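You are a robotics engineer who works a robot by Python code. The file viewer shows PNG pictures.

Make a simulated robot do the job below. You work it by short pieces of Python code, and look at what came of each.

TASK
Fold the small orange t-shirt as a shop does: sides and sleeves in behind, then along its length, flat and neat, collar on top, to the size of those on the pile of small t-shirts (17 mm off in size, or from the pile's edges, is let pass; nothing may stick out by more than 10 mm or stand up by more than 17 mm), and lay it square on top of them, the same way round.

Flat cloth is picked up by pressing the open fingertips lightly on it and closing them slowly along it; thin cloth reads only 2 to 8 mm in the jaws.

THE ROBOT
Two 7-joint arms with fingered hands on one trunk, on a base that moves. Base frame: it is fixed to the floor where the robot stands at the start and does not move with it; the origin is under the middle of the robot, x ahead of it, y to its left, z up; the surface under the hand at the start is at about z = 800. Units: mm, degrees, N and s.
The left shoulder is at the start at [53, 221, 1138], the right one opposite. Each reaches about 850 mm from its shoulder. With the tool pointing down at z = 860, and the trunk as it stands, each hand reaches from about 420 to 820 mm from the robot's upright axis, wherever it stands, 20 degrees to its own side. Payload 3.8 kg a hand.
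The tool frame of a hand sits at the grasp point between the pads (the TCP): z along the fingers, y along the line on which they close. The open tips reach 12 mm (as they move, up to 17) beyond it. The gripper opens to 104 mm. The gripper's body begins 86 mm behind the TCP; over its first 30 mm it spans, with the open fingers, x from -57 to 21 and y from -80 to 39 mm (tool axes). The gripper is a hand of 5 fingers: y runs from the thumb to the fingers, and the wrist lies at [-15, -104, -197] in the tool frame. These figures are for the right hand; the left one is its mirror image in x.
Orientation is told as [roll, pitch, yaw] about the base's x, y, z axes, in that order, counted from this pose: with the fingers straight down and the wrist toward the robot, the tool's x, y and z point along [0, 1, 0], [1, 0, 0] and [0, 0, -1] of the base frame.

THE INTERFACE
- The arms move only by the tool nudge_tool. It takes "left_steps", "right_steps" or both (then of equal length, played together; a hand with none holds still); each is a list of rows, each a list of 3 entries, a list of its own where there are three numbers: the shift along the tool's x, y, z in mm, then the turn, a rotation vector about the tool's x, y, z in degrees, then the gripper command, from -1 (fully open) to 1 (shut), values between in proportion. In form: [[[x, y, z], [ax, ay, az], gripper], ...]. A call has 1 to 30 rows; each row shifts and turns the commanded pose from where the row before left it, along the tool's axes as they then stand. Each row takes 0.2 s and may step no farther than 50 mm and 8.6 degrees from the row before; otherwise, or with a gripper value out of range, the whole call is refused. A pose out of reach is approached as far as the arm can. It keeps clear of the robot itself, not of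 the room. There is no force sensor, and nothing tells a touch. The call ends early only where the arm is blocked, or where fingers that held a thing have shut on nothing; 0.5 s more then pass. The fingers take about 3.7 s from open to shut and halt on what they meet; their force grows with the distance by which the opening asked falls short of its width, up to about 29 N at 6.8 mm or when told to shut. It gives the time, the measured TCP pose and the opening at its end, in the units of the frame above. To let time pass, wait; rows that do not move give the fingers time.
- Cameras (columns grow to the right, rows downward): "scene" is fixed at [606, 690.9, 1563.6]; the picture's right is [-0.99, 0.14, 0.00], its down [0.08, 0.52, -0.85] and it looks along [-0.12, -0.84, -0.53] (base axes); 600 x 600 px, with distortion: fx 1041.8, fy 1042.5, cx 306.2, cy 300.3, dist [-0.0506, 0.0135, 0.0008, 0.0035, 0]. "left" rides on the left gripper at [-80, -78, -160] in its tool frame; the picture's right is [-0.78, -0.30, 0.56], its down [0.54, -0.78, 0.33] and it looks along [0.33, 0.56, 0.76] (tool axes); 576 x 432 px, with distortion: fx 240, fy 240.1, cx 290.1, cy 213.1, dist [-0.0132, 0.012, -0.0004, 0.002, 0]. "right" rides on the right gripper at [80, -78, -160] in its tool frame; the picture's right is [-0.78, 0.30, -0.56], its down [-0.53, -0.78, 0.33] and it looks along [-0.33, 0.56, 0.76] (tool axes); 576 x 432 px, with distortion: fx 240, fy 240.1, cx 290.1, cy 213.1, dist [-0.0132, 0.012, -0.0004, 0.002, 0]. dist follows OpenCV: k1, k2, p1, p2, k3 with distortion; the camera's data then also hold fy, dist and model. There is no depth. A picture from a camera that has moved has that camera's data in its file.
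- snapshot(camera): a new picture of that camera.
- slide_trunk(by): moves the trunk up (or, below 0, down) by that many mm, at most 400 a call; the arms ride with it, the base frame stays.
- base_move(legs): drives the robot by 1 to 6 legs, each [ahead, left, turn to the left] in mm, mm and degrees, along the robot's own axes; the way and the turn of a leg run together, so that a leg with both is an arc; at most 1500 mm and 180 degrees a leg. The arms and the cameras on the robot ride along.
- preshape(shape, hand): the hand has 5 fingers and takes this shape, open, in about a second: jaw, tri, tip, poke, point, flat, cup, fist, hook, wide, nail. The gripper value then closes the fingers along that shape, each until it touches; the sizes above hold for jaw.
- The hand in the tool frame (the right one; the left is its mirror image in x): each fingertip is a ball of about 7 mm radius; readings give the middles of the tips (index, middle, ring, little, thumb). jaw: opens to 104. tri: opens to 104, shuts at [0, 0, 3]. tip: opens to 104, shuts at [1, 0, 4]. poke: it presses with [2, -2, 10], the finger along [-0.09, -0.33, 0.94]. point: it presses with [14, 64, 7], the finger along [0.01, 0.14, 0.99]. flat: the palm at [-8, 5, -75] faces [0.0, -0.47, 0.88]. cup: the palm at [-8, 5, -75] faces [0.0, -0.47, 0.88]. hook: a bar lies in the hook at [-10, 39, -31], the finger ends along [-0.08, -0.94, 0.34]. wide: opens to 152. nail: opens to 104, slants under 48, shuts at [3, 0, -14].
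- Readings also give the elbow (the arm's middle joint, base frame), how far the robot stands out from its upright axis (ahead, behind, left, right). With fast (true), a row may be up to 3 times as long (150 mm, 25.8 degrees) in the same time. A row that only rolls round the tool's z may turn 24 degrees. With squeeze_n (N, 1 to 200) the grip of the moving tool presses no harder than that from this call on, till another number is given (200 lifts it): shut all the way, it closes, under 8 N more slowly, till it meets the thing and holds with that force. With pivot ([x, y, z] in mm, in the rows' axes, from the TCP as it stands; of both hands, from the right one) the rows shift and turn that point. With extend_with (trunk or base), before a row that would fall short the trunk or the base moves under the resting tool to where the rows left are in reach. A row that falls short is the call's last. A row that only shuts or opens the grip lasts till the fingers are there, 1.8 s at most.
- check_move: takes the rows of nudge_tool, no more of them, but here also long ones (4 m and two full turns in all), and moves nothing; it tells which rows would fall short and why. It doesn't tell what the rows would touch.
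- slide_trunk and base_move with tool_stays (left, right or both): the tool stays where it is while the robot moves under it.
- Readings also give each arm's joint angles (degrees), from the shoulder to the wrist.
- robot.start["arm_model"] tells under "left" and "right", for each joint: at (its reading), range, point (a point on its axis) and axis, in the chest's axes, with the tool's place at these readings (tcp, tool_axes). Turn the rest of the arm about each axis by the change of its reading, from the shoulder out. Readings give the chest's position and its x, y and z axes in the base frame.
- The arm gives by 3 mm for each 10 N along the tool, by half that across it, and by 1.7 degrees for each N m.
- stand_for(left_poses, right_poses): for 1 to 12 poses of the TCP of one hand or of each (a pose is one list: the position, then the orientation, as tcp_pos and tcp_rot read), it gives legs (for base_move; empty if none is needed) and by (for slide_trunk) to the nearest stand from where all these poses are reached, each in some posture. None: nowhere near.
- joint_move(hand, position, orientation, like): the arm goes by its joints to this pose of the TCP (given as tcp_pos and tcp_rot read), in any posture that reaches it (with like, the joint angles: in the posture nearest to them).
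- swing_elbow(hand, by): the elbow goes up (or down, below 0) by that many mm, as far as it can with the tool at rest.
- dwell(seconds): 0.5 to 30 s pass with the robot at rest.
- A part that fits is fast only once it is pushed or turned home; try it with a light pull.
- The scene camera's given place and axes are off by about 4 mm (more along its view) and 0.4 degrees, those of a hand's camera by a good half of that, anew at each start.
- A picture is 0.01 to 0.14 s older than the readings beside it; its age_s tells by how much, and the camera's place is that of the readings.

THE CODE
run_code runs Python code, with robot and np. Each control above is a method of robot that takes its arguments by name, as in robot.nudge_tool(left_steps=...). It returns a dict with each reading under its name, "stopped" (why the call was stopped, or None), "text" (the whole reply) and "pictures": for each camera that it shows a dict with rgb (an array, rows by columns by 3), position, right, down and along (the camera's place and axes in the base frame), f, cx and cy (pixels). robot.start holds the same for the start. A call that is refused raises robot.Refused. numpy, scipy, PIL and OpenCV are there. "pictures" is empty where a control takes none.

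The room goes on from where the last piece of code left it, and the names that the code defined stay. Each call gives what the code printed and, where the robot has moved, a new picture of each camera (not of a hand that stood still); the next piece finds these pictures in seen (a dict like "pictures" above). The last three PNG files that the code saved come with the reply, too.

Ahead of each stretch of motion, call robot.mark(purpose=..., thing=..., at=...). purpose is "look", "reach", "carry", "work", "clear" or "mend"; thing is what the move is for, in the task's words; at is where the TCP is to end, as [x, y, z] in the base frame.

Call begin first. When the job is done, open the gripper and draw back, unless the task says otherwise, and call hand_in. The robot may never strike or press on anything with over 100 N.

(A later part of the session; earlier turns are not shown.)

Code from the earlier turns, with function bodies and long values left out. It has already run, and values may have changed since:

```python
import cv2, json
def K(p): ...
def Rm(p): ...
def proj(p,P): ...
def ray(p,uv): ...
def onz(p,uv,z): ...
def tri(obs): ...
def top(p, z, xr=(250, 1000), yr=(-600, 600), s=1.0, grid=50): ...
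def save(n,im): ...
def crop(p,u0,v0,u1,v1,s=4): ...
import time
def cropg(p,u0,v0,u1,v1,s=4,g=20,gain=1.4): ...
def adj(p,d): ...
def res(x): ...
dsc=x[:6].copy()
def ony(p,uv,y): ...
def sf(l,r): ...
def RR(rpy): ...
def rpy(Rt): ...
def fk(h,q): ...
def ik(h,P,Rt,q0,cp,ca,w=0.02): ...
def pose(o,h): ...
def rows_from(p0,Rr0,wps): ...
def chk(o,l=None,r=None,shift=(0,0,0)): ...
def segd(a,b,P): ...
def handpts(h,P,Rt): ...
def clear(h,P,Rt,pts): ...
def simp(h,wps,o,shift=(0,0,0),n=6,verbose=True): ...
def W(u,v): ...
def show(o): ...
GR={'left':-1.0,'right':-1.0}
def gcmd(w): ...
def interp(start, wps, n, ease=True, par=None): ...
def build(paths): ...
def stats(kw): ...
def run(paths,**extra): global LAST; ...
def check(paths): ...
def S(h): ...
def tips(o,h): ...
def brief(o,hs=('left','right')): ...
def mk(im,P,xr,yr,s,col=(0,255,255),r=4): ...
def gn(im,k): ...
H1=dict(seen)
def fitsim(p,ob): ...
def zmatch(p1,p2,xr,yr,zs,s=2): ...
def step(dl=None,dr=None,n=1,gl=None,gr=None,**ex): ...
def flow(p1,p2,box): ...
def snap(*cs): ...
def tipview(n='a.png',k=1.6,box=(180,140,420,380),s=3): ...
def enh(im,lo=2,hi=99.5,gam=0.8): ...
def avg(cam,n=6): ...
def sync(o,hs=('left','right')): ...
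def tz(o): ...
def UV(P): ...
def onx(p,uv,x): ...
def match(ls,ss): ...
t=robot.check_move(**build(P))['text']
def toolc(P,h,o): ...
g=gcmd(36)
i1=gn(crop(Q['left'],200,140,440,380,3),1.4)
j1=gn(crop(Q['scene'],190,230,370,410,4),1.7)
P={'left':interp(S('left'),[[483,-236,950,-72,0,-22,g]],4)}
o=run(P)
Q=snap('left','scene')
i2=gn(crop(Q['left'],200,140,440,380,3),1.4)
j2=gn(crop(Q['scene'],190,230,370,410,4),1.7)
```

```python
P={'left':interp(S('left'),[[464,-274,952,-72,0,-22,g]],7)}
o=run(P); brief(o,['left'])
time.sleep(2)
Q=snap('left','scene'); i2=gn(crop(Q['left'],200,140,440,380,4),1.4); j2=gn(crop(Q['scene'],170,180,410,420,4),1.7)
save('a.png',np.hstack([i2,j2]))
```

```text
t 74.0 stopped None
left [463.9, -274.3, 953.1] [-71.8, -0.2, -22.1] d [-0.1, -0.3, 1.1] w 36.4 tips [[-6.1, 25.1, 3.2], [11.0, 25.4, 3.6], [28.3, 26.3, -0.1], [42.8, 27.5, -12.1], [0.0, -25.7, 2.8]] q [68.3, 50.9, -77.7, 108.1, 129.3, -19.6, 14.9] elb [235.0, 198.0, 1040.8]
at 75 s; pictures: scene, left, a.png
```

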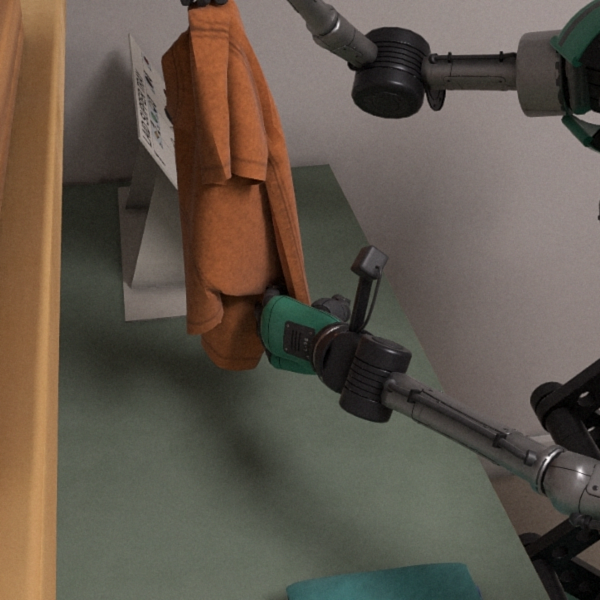

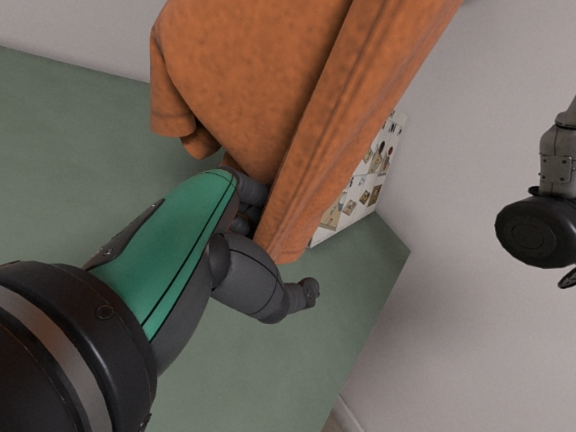

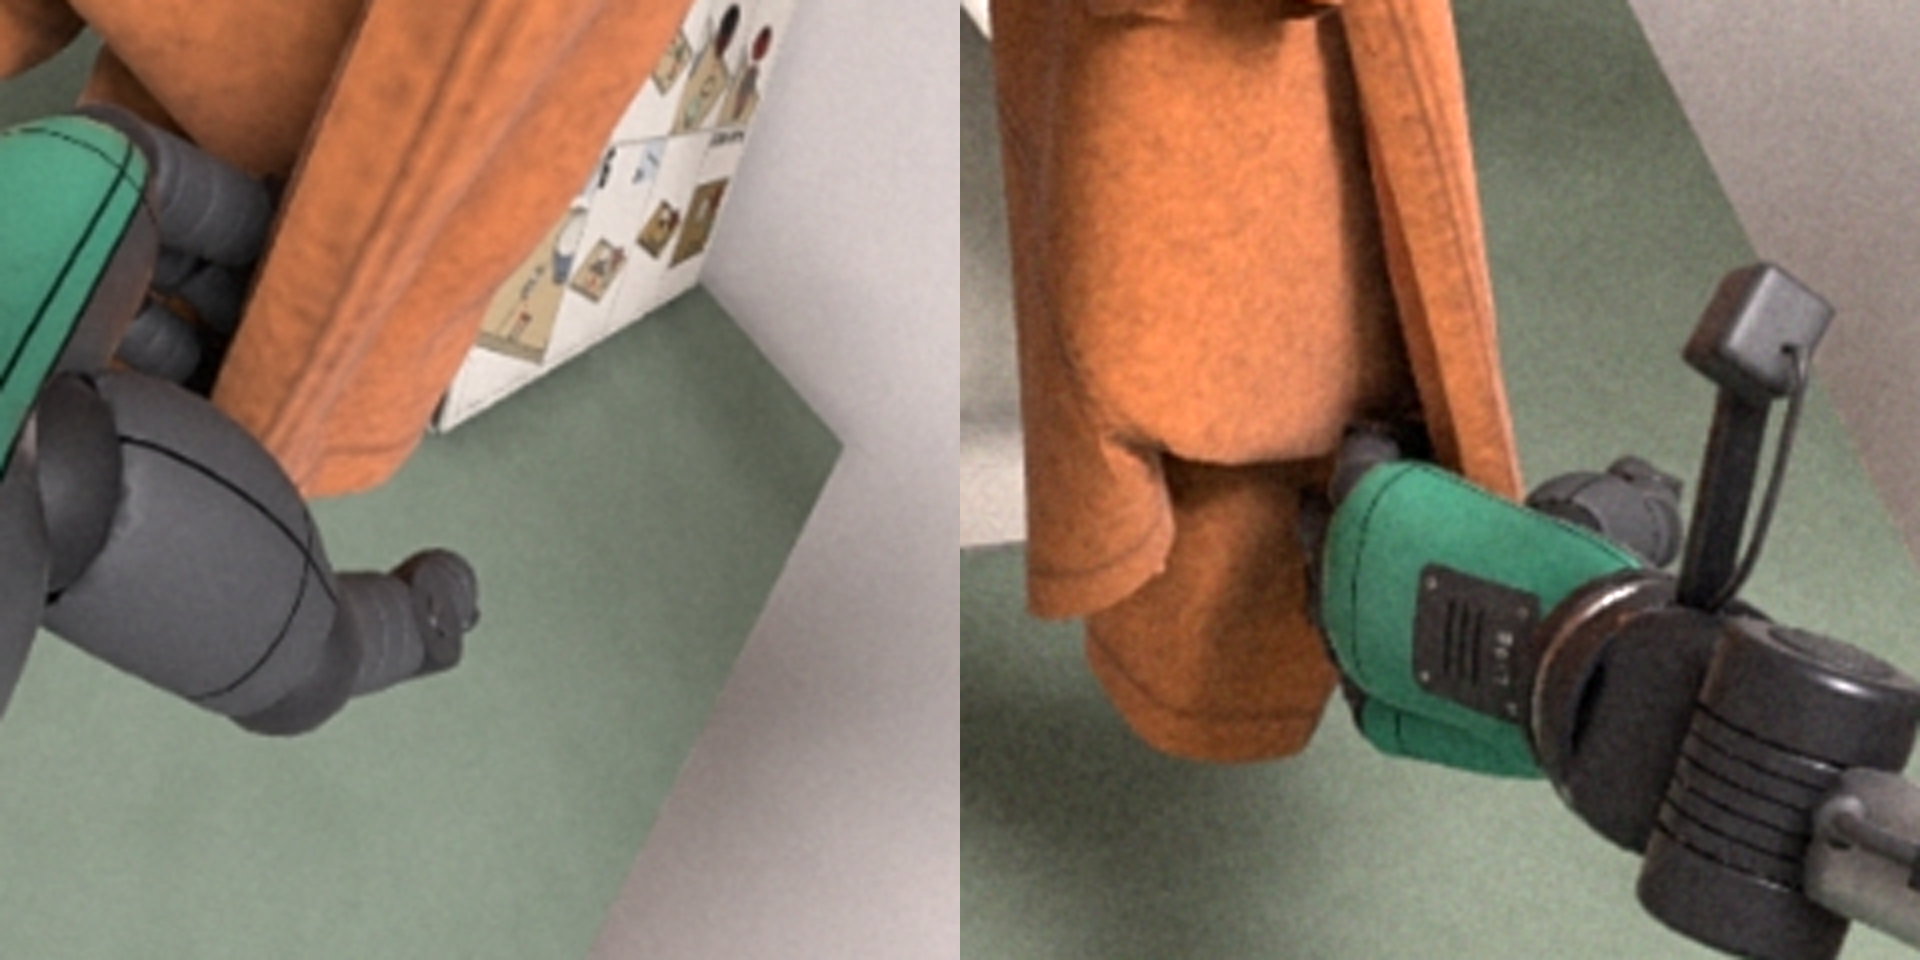

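```python
def plane(p,a,b):
    d=ray(p,[a,b]); n=np.cross(d[0],d[1]); n/=np.linalg.norm(n); return n,n@p['position']
def line_at(pl1,pl2,z):
    return np.linalg.solve(np.array([pl1[0],pl2[0],[0,0,1]]),[pl1[1],pl2[1],z])
l=Q['left']; s1a=adj(Q['scene'],dsc)
fl=lambda x,y:(x/4+200-0.375,y/4+140-0.375); fs=lambda x,y:((x-960)/4+170-0.375,y/4+180-0.375)
print(l['position'])
for n,la,lb,sa_,sb in(('seam',fl(275,420),fl(520,60),fs(1508,480),fs(1440,100)),('near edge',fl(215,395),fl(385,20),fs(1465,470),fs(1370,130))):
    for z in(930,960,1000):
        X=line_at(plane(l,la,lb),plane(s1a,sa_,sb),z); print(n,np.round(X),toolc(X,'left',o))
```

```text
[ 439.4 -127.5 1078.7]
seam [ 464. -224.  930.] [[ 36.4 -18.8 -36.9]]
seam [ 468. -225.  960.] [[  8.1 -14.1 -46.9]]
seam [ 474. -227. 1000.] [[-29.6  -8.  -60.2]]
near edge [ 470. -226.  930.] [[ 36.6 -12.6 -37.4]]
near edge [ 477. -225.  960.] [[  9.2  -6.6 -50.2]]
near edge [ 486. -223. 1000.] [[-27.3   1.4 -67.2]]
at 75 s; pictures: none, as the robot has not moved
```

```python
P={'left':interp(S('left'),[[458,-291,955,-72,0,-22,g]],3)}
o=run(P)
robot.mark(purpose='work',thing='small orange t-shirt',at=[458,-291,955])
GR['left']=1.0
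o=step([0,0,0],None,n=2,squeeze_n=18); brief(o,['left'])
Q=snap('left','scene'); i2=gn(crop(Q['left'],200,140,440,380,4),1.4); j2=gn(crop(Q['scene'],170,180,410,420,4),1.7)
save('a.png',np.hstack([i2,j2]))
```

```text
t 78.4 stopped None
left [457.5, -290.9, 955.8] [-71.8, -0.2, -22.1] d [-0.5, 0.1, 0.8] w 0.0 tips [[-6.1, 3.3, 3.1], [13.0, -0.6, 4.5], [27.1, -0.1, 0.1], [42.5, 2.3, -11.2], [-0.5, -7.7, 4.7]] q [71.1, 49.4, -81.1, 109.2, 126.3, -16.5, 19.1] elb [243.0, 191.9, 1045.9]
at 79 s; pictures: scene, left, a.png
```

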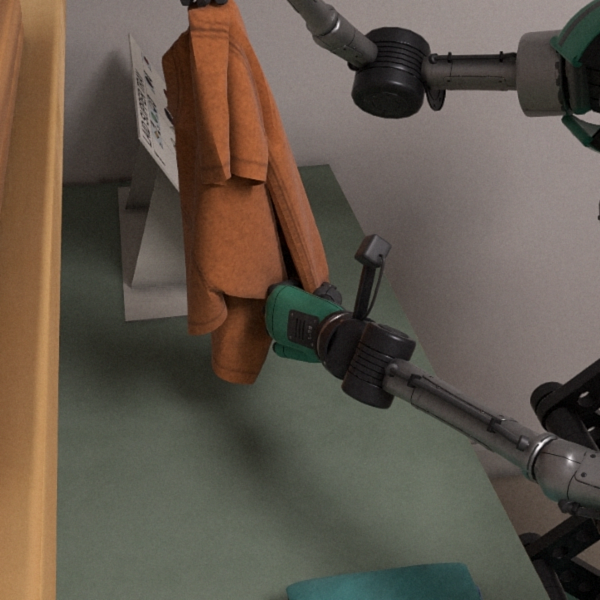

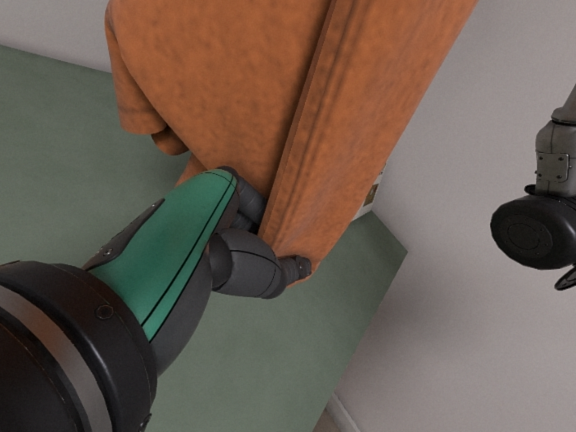

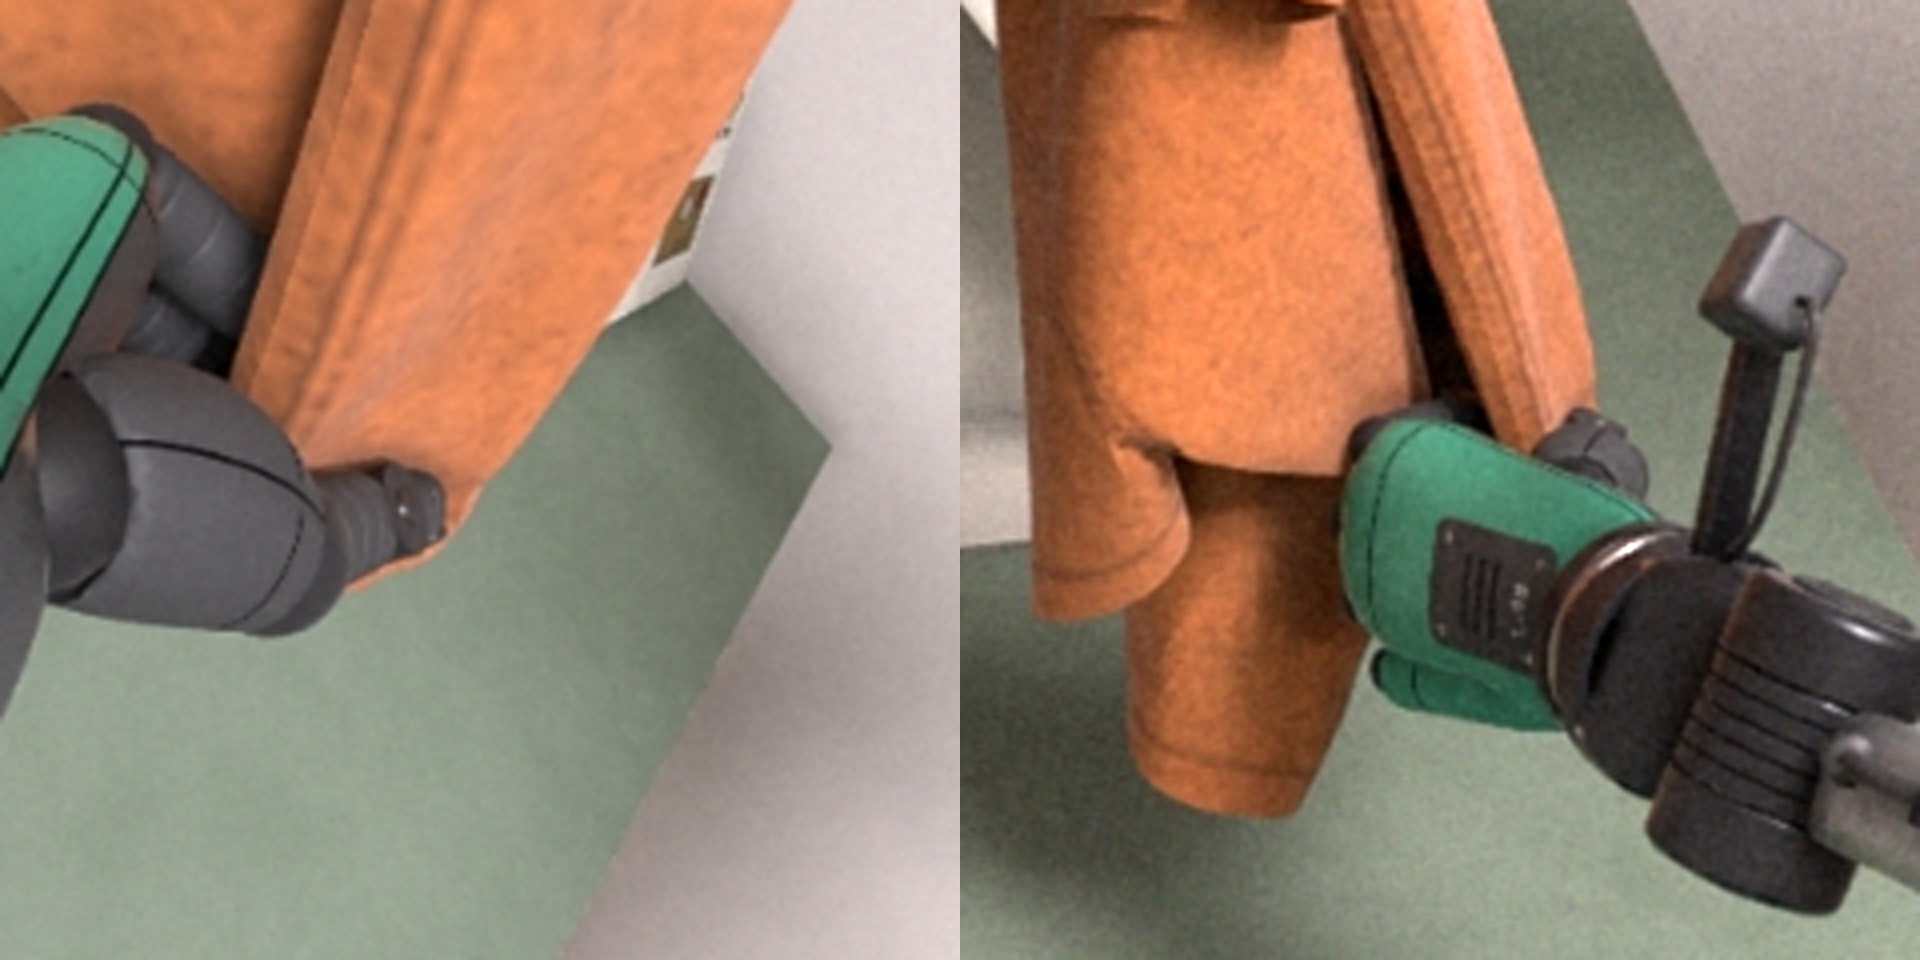

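```python
robot.mark(purpose='work',thing='small orange t-shirt',at=[485,-190,975])
P={'left':interp(S('left'),[[485,-190,975,-60,-3,-18,1]],7),'right':interp(S('right'),[[558,-290,1305,0,-53,60,1]],7)}
print(np.round(np.linalg.norm(P['left'][:,:3]-P['right'][:,:3],axis=1)))
o=run(P); brief(o)
Q=snap('left','scene'); i2=gn(crop(Q['left'],200,140,440,380,4),1.4); j2=gn(crop(Q['scene'],170,180,410,420,4),1.7)
save('a.png',np.hstack([i2,j2]))
```

```text
[349. 347. 345. 346. 347. 350. 352.]
t 80.4 stopped None
left [484.3, -189.9, 976.1] [-60.1, -3.1, -18.0] d [-0.7, 0.1, 1.1] w 0.0 tips [[-6.0, 3.4, 3.9], [13.0, -0.6, 4.5], [27.1, -0.1, 0.1], [42.5, 2.3, -11.2], [-0.5, -7.7, 4.7]] q [79.4, 64.1, -82.2, 113.0, 123.3, -23.1, 19.7] elb [199.1, 240.1, 1092.9]
right [558.3, -289.0, 1304.8] [0.0, -53.2, 59.9] d [0.3, 1.0, -0.2] w 5.7 tips [[5.5, 10.9, 3.8], [-10.3, 9.0, 3.2], [-28.1, 4.7, 0.0], [-42.9, 7.9, -11.4], [1.9, -4.6, 0.6]] q [85.8, 43.5, -37.4, 97.1, 102.5, -45.6, -13.1] elb [277.0, -640.0, 1113.1]
at 80 s; pictures: scene, right, left, a.png
```

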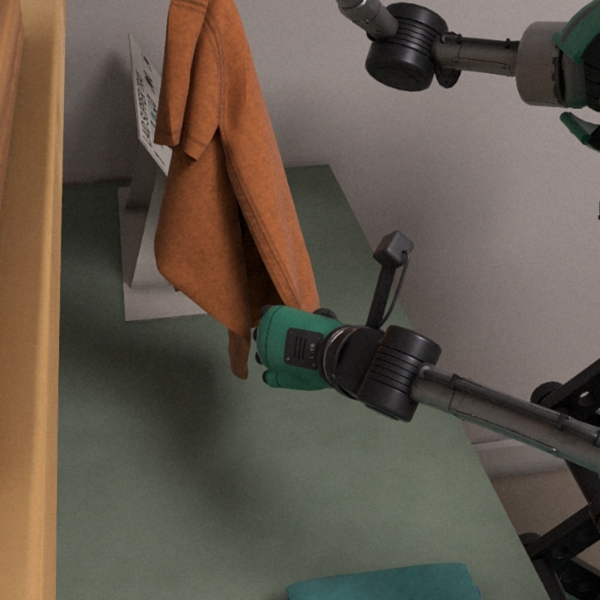

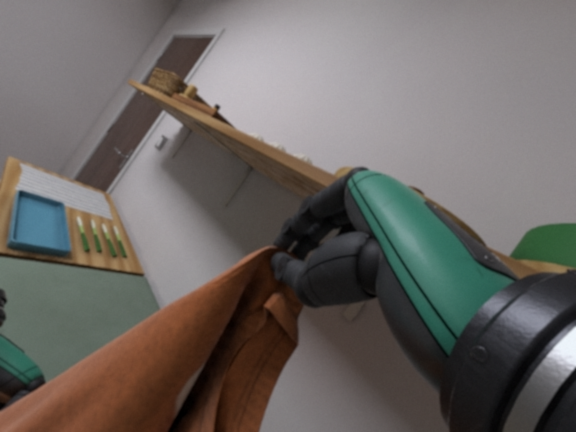

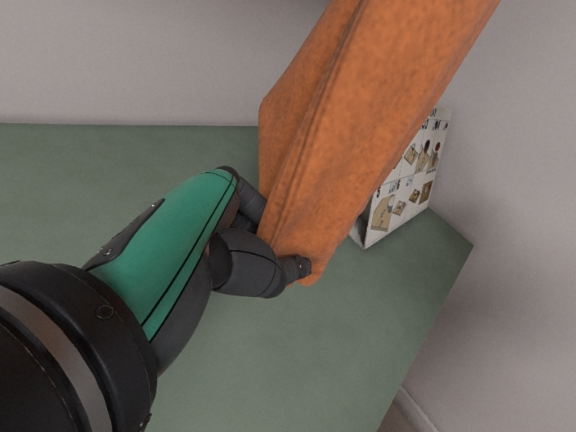

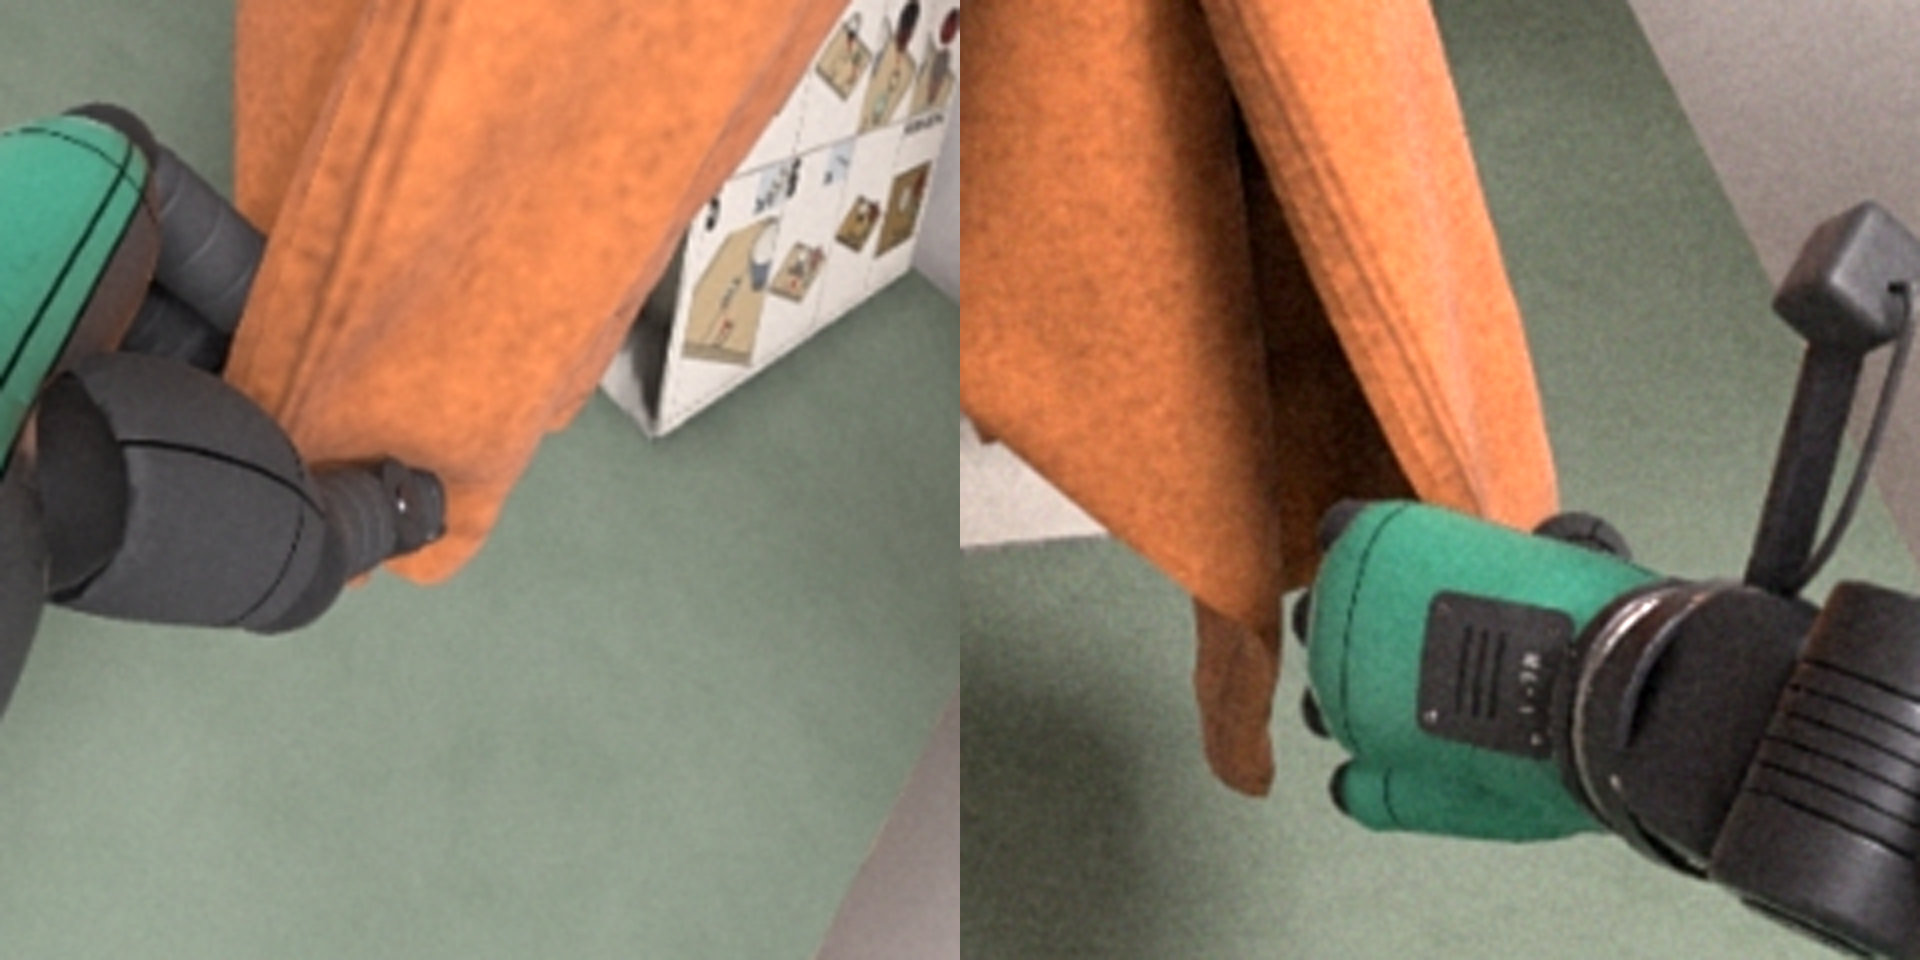

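```python
robot.mark(purpose='work',thing='small orange t-shirt',at=[620,-395,1185])
P={'left':interp(S('left'),[[535,-75,1065,-35,-15,-10,1],[620,-40,1185,0,-30,0,1]],18,par=[0,1,2]),'right':interp(S('right'),[[585,-358,1262,0,-45,30,1],[620,-395,1185,0,-35,0,1]],18,par=[0,1,2])}
print(np.round(np.linalg.norm(P['left'][:,:3]-P['right'][:,:3],axis=1)))
t=robot.check_move(**build(P))['text']; print(t.split('\n')[0],stats(build(P)))
if 'short' not in t and np.linalg.norm(P['left'][:,:3]-P['right'][:,:3],axis=1).max()<360:
    o=run(P); brief(o)
```

```text
[351. 349. 348. 347. 348. 348. 349. 349. 348. 347. 347. 347. 348. 349.
 350. 352. 354. 355.]
every row is in reach {'left_steps': (18, np.float64(19.9), np.float64(5.4)), 'right_steps': (18, np.float64(11.9), np.float64(4.4))}
t 84.7 stopped None
left [619.0, -39.8, 1185.8] [0.0, -29.8, 0.2] d [-1.0, 0.2, 0.8] w 0.0 tips [[-5.8, 3.8, 4.9], [13.0, -0.6, 4.5], [27.1, -0.1, 0.1], [42.5, 2.3, -11.2], [-1.6, -7.6, 3.7]] q [114.5, 55.7, -81.2, 108.3, 51.0, -68.3, 58.2] elb [232.1, 215.0, 1197.0]
right [619.8, -394.4, 1185.3] [0.0, -35.1, 0.2] d [-0.2, 0.6, 0.3] w 5.6 tips [[5.5, 10.9, 3.8], [-10.3, 9.0, 3.2], [-28.1, 4.7, 0.0], [-42.9, 7.9, -11.4], [0.5, -4.5, 0.9]] q [92.2, 48.8, -57.6, 111.6, 35.6, -75.9, 54.8] elb [264.0, -655.9, 1134.1]
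at 85 s; pictures: scene, right, left
```

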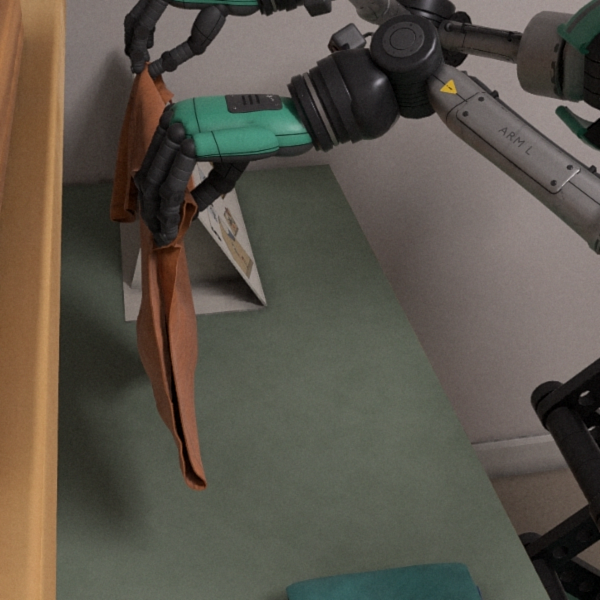

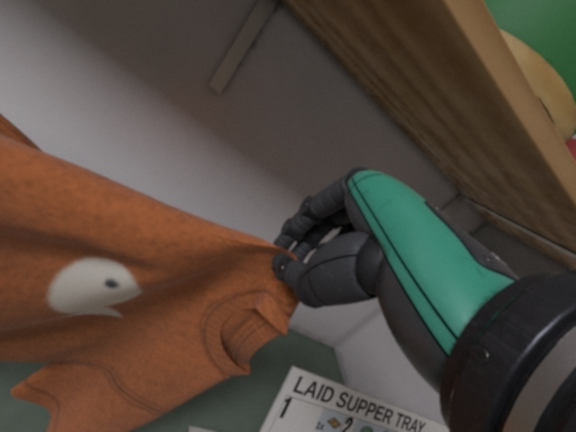

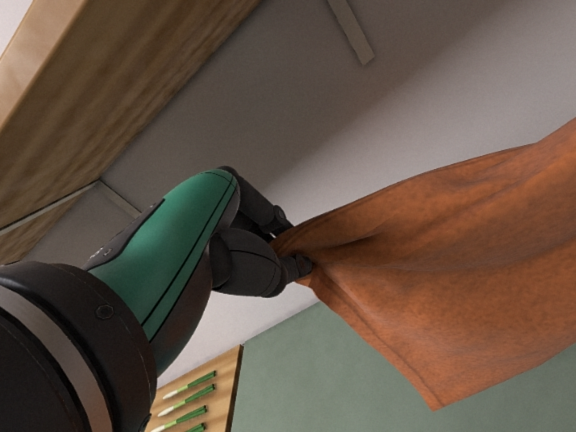

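```python
def front(p,x0,yr=(-520,60),zr=(800,1260),s=1.3,grid=50):
    zs=zr[1]-np.arange(int((zr[1]-zr[0])*s))/s; ys=yr[1]-np.arange(int((yr[1]-yr[0])*s))/s
    Z,Y=np.meshgrid(zs,ys,indexing='ij')
    uv=proj(p,np.stack([np.full(Z.size,x0),Y.ravel(),Z.ravel()],1)).reshape(Z.shape+(2,)).astype(np.float32)
    im=cv2.remap(np.ascontiguousarray(p['rgb']),uv[...,0],uv[...,1],cv2.INTER_CUBIC); im=gn(im,1.6)
    for z in range(zr[0],zr[1],grid): r=int((zr[1]-z)*s); cv2.line(im,(0,r),(10,r),(255,255,0)); cv2.putText(im,str(z),(10,r+4),0,0.35,(255,255,0),1)
    for y in range(-500,yr[1],grid): c=int((yr[1]-y)*s); cv2.line(im,(c,0),(c,10),(255,255,0)); cv2.putText(im,str(y),(c-10,22),0,0.35,(255,255,0),1)
    return im
time.sleep(2)
Q=snap('left','right','scene')
save('a.png',np.hstack([front(Q['left'],620),front(Q['right'],620)]))
save('b.png',gn(crop(Q['scene'],90,40,290,510,3),1.7))
```

```text
at 86 s; pictures: a.png, b.png
```

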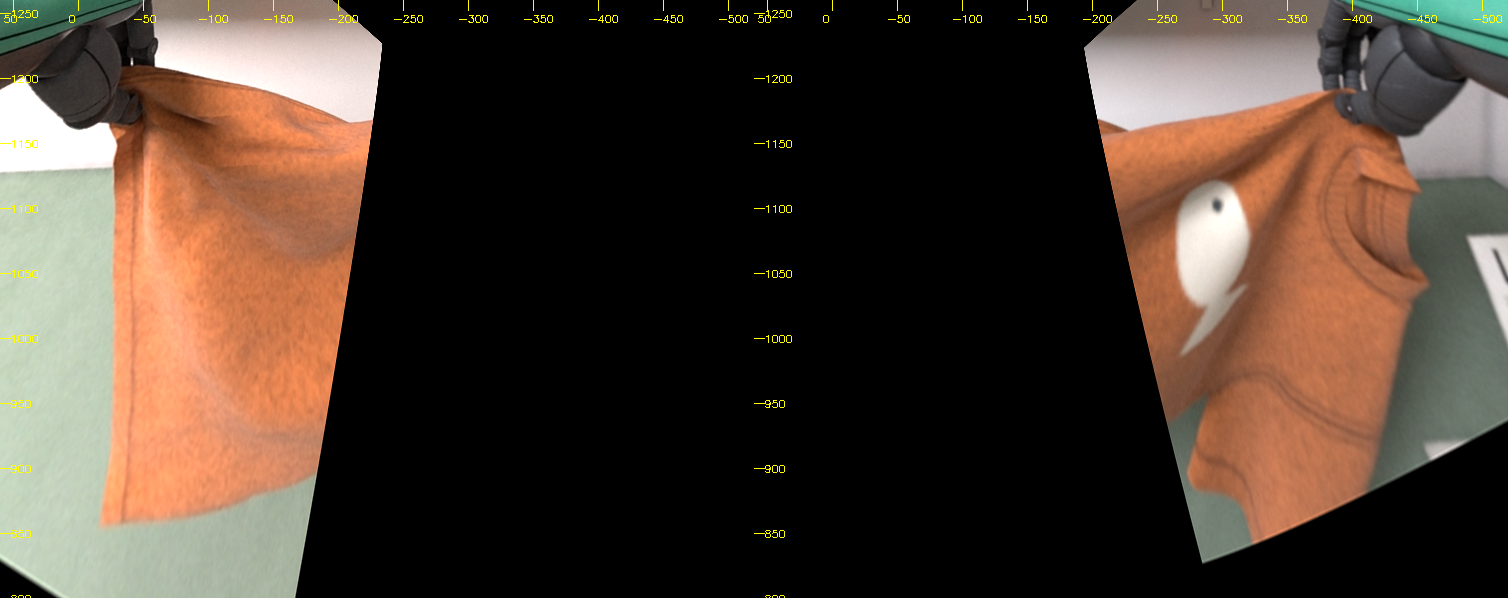

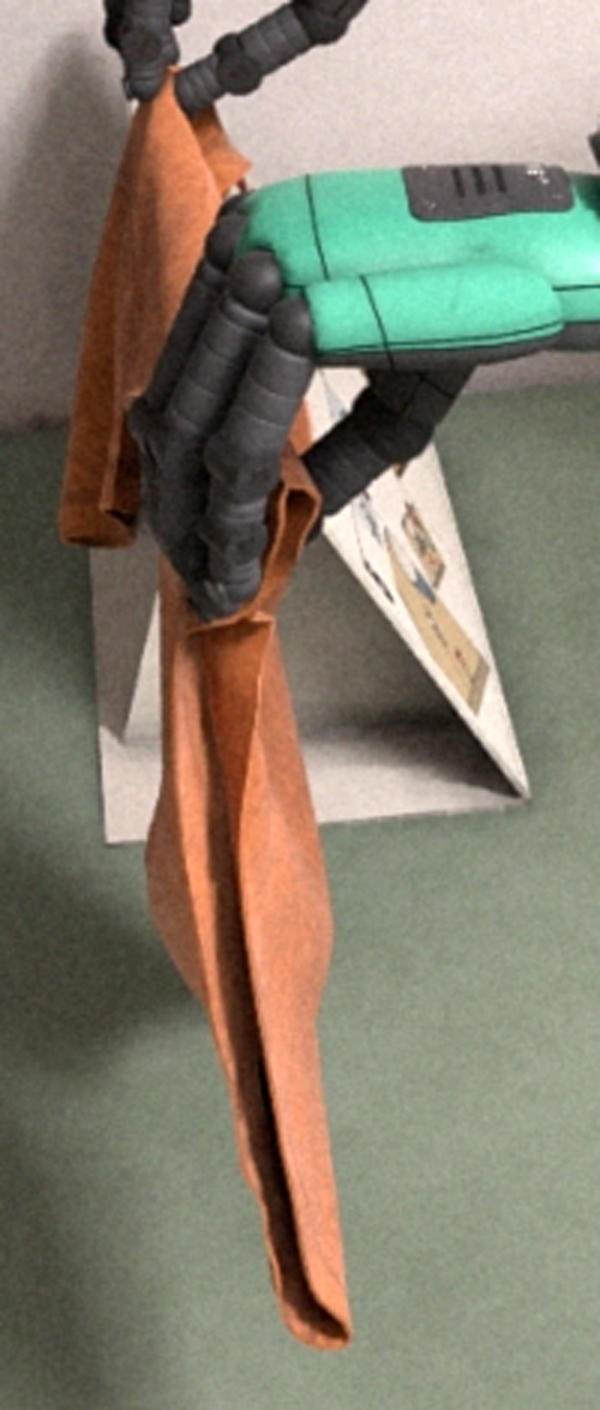

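```python
s1a=adj(Q['scene'],dsc)
f3=lambda x,y:(x/3+90-0.33,y/3+40-0.33)
print('hem bottom',tri([(s1a,f3(340,1345)),(Q['left'],(435,410))]))
for n,p_ in(('stub top',(305,490)),('stub base',(265,618)),('bottom',(330,1347))):
    for y in(-20,-30): print(n,y,np.round(ony(s1a,[f3(*p_)],y)[0]))
print('sleeve cuff',np.round(ony(s1a,[f3(65,540)],-330)[0]),np.round(ony(s1a,[f3(65,540)],-300)[0]))
print(np.round(proj(s1a,tips(o,'left'))*3-[270,120]))
print(np.round(tips(o,'left')))
save('a.png',cropg(Q['left'],240,190,400,350,7,gain=1.7))
save('b.png',cropg(Q['right'],170,200,330,400,6,gain=1.9))
```

```text
hem bottom (array([599.46395819, -34.14138459, 913.20618501]), [array([-2.6, -0.7]), array([0.7, 2.8])])
stub top -20 [ 590.  -20. 1209.]
stub top -30 [ 590.  -30. 1204.]
stub base -20 [ 603.  -20. 1174.]
stub base -30 [ 603.  -30. 1168.]
bottom -20 [600. -20. 924.]
bottom -30 [600. -30. 915.]
sleeve cuff [ 671. -330. 1042.] [ 669. -300. 1058.]
[[173. 544.]
 [191. 582.]
 [198. 594.]
 [211. 583.]
 [215. 564.]]
[[ 625.  -46. 1183.]
 [ 621.  -27. 1182.]
 [ 619.  -13. 1186.]
 [ 615.    3. 1197.]
 [ 614.  -41. 1179.]]
at 86 s; pictures: a.png, b.png
```

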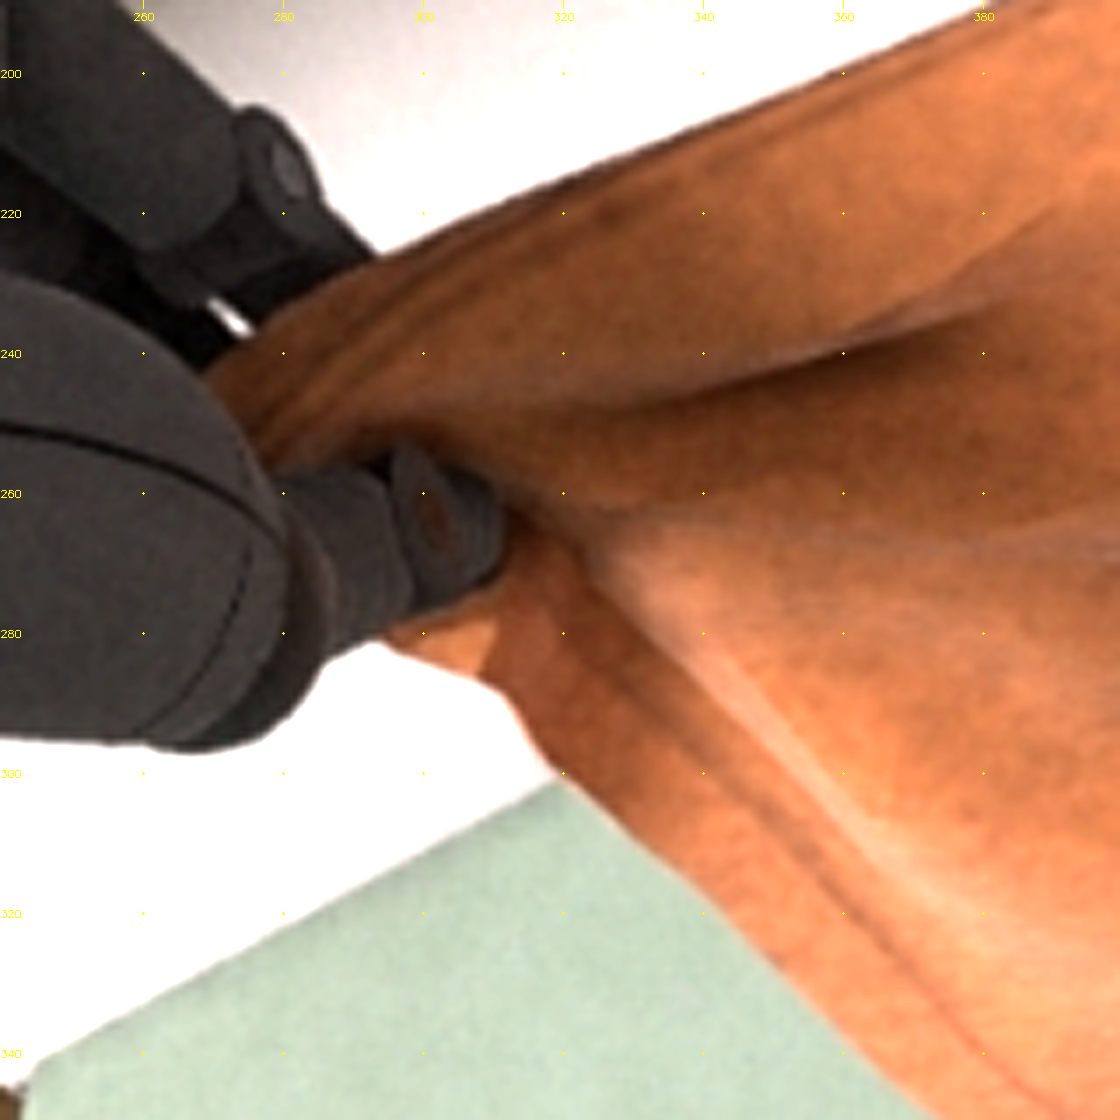

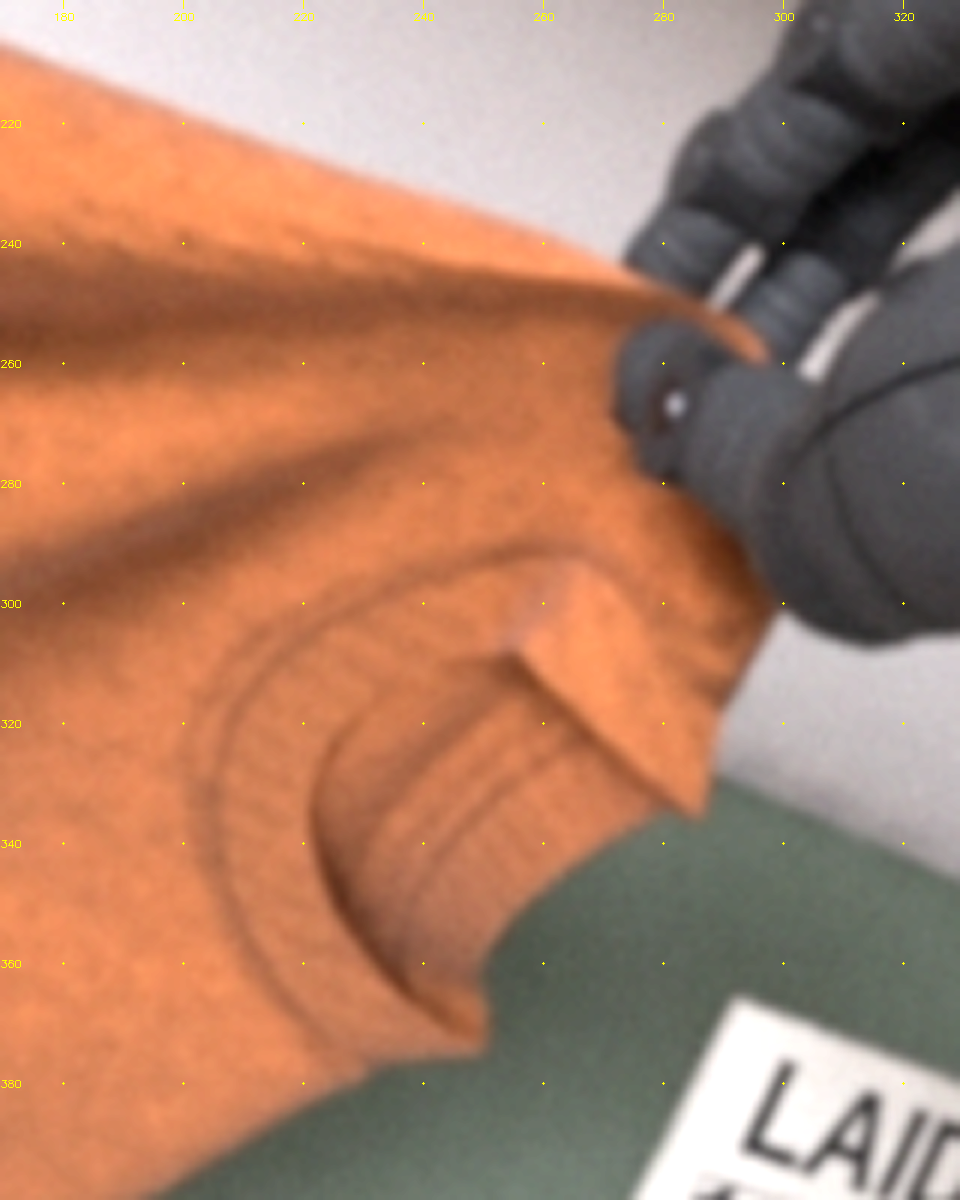

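```python
print('blue edge',np.round(onz(H1['left'],[(290,404),(298,431)],815)))
yl,yr_=-49,-415
WL=[[785,yl,1188,0,-40,0,1]]; WR=[[785,yr_+3,1188,0,-40,0,1]]
P1={'left':interp(S('left'),WL,9),'right':interp(S('right'),WR,9)}
check(P1)
simp('right',[[785,yr_,1188,0,-40,0],[715,yr_,1135,0,-34,0],[560,yr_,985,0,-18,0],[440,yr_,862,0,-4,0],[405,yr_,822,0,0,0]],o)
simp('left',[[785,yl,1188,0,-40,0],[715,yl,1135,0,-34,0],[560,yl,988,4,-18,0],[440,yl,872,10,-4,0],[402,yl,836,14,0,0],[428,yl,826,14,18,0]],o)
print(chk(o,[[785,yl,1188,0,-40,0],[715,yl,1135,0,-34,0],[560,yl,988,4,-18,0],[440,yl,872,10,-4,0],[402,yl,836,14,0,0],[428,yl,826,14,18,0]],[[785,yr_,1188,0,-40,0],[715,yr_,1135,0,-34,0],[560,yr_,985,0,-18,0],[440,yr_,862,0,-4,0],[405,yr_,822,0,0,0],[408,yr_,818,0,8,0]])['text'])
```

```text
blue edge [[525.  21. 815.]
 [508.  15. 815.]]
{'left_steps': (9, np.float64(23.0), np.float64(1.4)), 'right_steps': (9, np.float64(23.1), np.float64(0.7))}
every row is in reach
right [785, -415, 1188, 0, -40, 0] err 0.0 [96.0, 31.0, -61.0, 70.0, 31.0, -51.0, 43.0] elb [316.0, -581.0, 1142.0] {'fore': 180, 'wrist': 173, 'neck': 166, 'hand': 148}
right [715, -415, 1135, 0, -34, 0] err 0.0 [89.0, 42.0, -61.0, 91.0, 32.0, -61.0, 49.0] elb [286.0, -629.0, 1118.0] {'fore': 180, 'wrist': 168, 'neck': 122, 'hand': 113}
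right [560, -415, 985, 0, -18, 0] err 0.0 [75.0, 61.0, -65.0, 123.0, 35.0, -72.0, 63.0] elb [210.0, -694.0, 1087.0] {'fore': 187, 'wrist': 169, 'neck': 92, 'hand': 32}
right [440, -415, 862, 0, -4, 0] err 0.0 [63.0, 70.0, -72.0, 137.0, 32.0, -72.0, 73.0] elb [161.0, -716.0, 1074.0] {'fore': 220, 'wrist': 202, 'neck': 111, 'hand': 36}
right [405, -415, 822, 0, 0, 0] err 0.0 [59.0, 71.0, -76.0, 138.0, 28.0, -71.0, 75.0] elb [151.0, -719.0, 1068.0] {'fore': 237, 'wrist': 219, 'neck': 130, 'hand': 53}
left [785, -49, 1188, 0, -40, 0] err 0.0 [109.0, 34.0, -84.0, 70.0, 39.0, -45.0, 55.0] elb [305.0, 131.0, 1191.0] {'fore': 478, 'wrist': 460, 'neck': 466, 'hand': 459}
left [715, -49, 1135, 0, -34, 0] err 0.0 [107.0, 46.0, -85.0, 91.0, 39.0, -54.0, 61.0] elb [275.0, 178.0, 1176.0] {'fore': 476, 'wrist': 458, 'neck': 449, 'hand': 448}
left [560, -49, 988, 4, -18, 0] err 0.0 [100.0, 60.0, -91.0, 123.0, 38.0, -71.0, 72.0] elb [222.0, 229.0, 1145.0] {'fore': 474, 'wrist': 456, 'neck': 436, 'hand': 430}
left [440, -49, 872, 10, -4, 0] err 0.0 [92.0, 63.0, -100.0, 136.0, 34.0, -81.0, 79.0] elb [210.0, 236.0, 1118.0] {'fore': 473, 'wrist': 455, 'neck': 435, 'hand': 426}
left [402, -49, 836, 14, 0, 0] err 0.0 [89.0, 60.0, -104.0, 138.0, 31.0, -87.0, 81.0] elb [218.0, 229.0, 1105.0] {'fore': 465, 'wrist': 447, 'neck': 431, 'hand': 422}
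left [428, -49, 826, 14, 18, 0] err 0.0 [91.0, 54.0, -99.0, 121.0, 56.0, -84.0, 66.0] elb [247.0, 207.0, 1110.0] {'fore': 429, 'wrist': 411, 'neck': 414, 'hand': 410}
every row is in reach
left fingertips at the last pose, as now bent (base frame): [[431.0, -54.0, 817.0], [428.0, -35.0, 824.0], [432.0, -22.0, 831.0], [438.0, -10.0, 845.0], [422.0, -49.0, 823.0]]
right fingertips at the last pose, as now bent (base frame): [[418.0, -408.0, 813.0], [416.0, -425.0, 813.0], [412.0, -441.0, 818.0], [416.0, -457.0, 829.0], [403.0, -413.0, 818.0]]
at 86 s; pictures: scene
```

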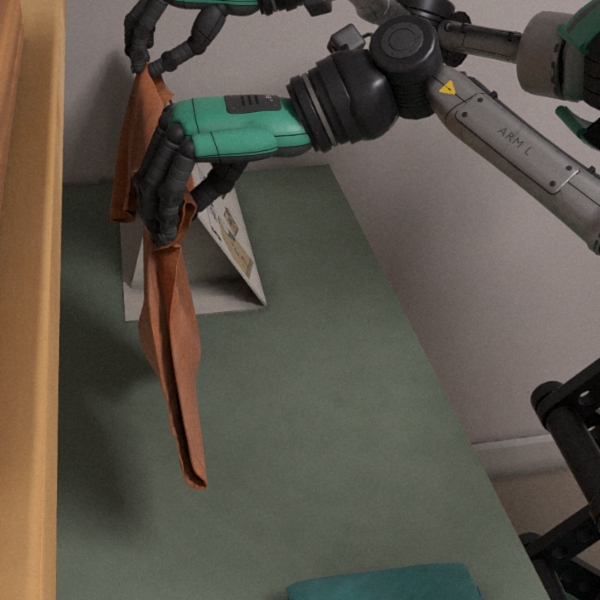

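```python
robot.mark(purpose='work',thing='small orange t-shirt',at=[405,-415,822])
A1={'left':interp(S('left'),[[785,yl,1188,0,-40,0,1]],10),'right':interp(S('right'),[[785,yr_+3,1188,0,-40,0,1]],10)}
A2={'left':interp(list(A1['left'][-1]),[[715,yl,1135,0,-34,0,1],[560,yl,988,4,-18,0,1]],14),'right':interp(list(A1['right'][-1]),[[715,yr_+2,1135,0,-34,0,1],[560,yr_,985,0,-18,0,1]],14)}
P={h:np.vstack([A1[h],A2[h]]) for h in A1}
print(stats(build(P)))
o=run(P); brief(o)
```

```text
{'left_steps': (24, np.float64(26.9), np.float64(2.0)), 'right_steps': (24, np.float64(27.1), np.float64(2.0))}
t 91.6 stopped None
left [559.1, -48.6, 988.2] [3.8, -18.0, 0.0] d [-0.9, 0.4, 0.2] w 0.0 tips [[-6.4, 4.6, 4.1], [13.0, -0.6, 4.5], [27.1, -0.1, 0.1], [42.5, 2.3, -11.2], [-1.6, -7.6, 3.7]] q [100.2, 60.8, -91.1, 123.3, 38.1, -70.6, 71.6] elb [221.0, 230.0, 1145.1]
right [559.4, -413.9, 985.3] [0.0, -18.0, -0.2] d [-0.6, 1.1, 0.3] w 5.6 tips [[5.5, 10.9, 3.8], [-10.3, 9.0, 3.2], [-28.1, 4.7, 0.0], [-42.9, 7.9, -11.4], [0.5, -4.5, 0.9]] q [74.3, 60.3, -63.7, 123.5, 34.9, -72.7, 63.1] elb [211.0, -693.0, 1084.2]
at 92 s; pictures: scene, right, left
```

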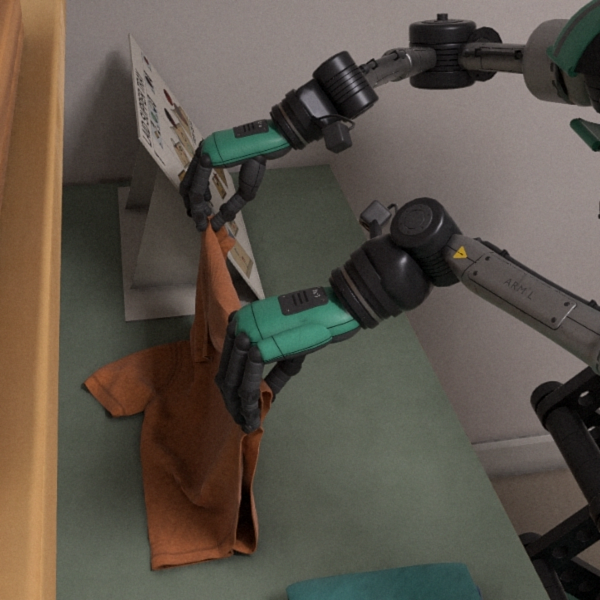

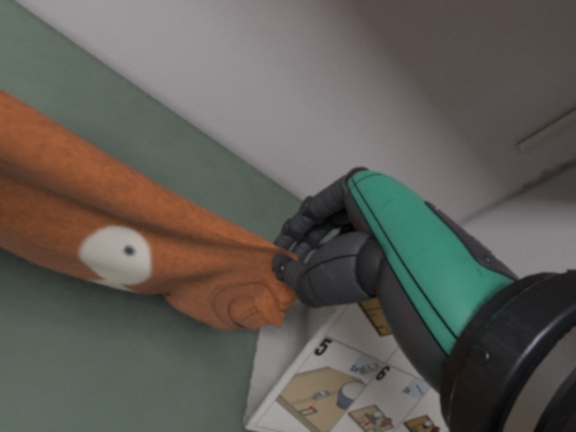

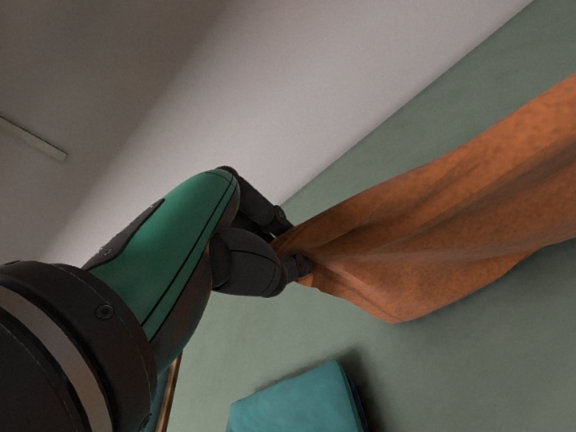

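```python
s1a=adj(avg('scene',2),dsc)
xr,yr=(340,780),(-520,30)
save('a.png',enh(top(s1a,803,xr,yr,2.2,50)))
```

```text
at 93 s; pictures: a.png
```

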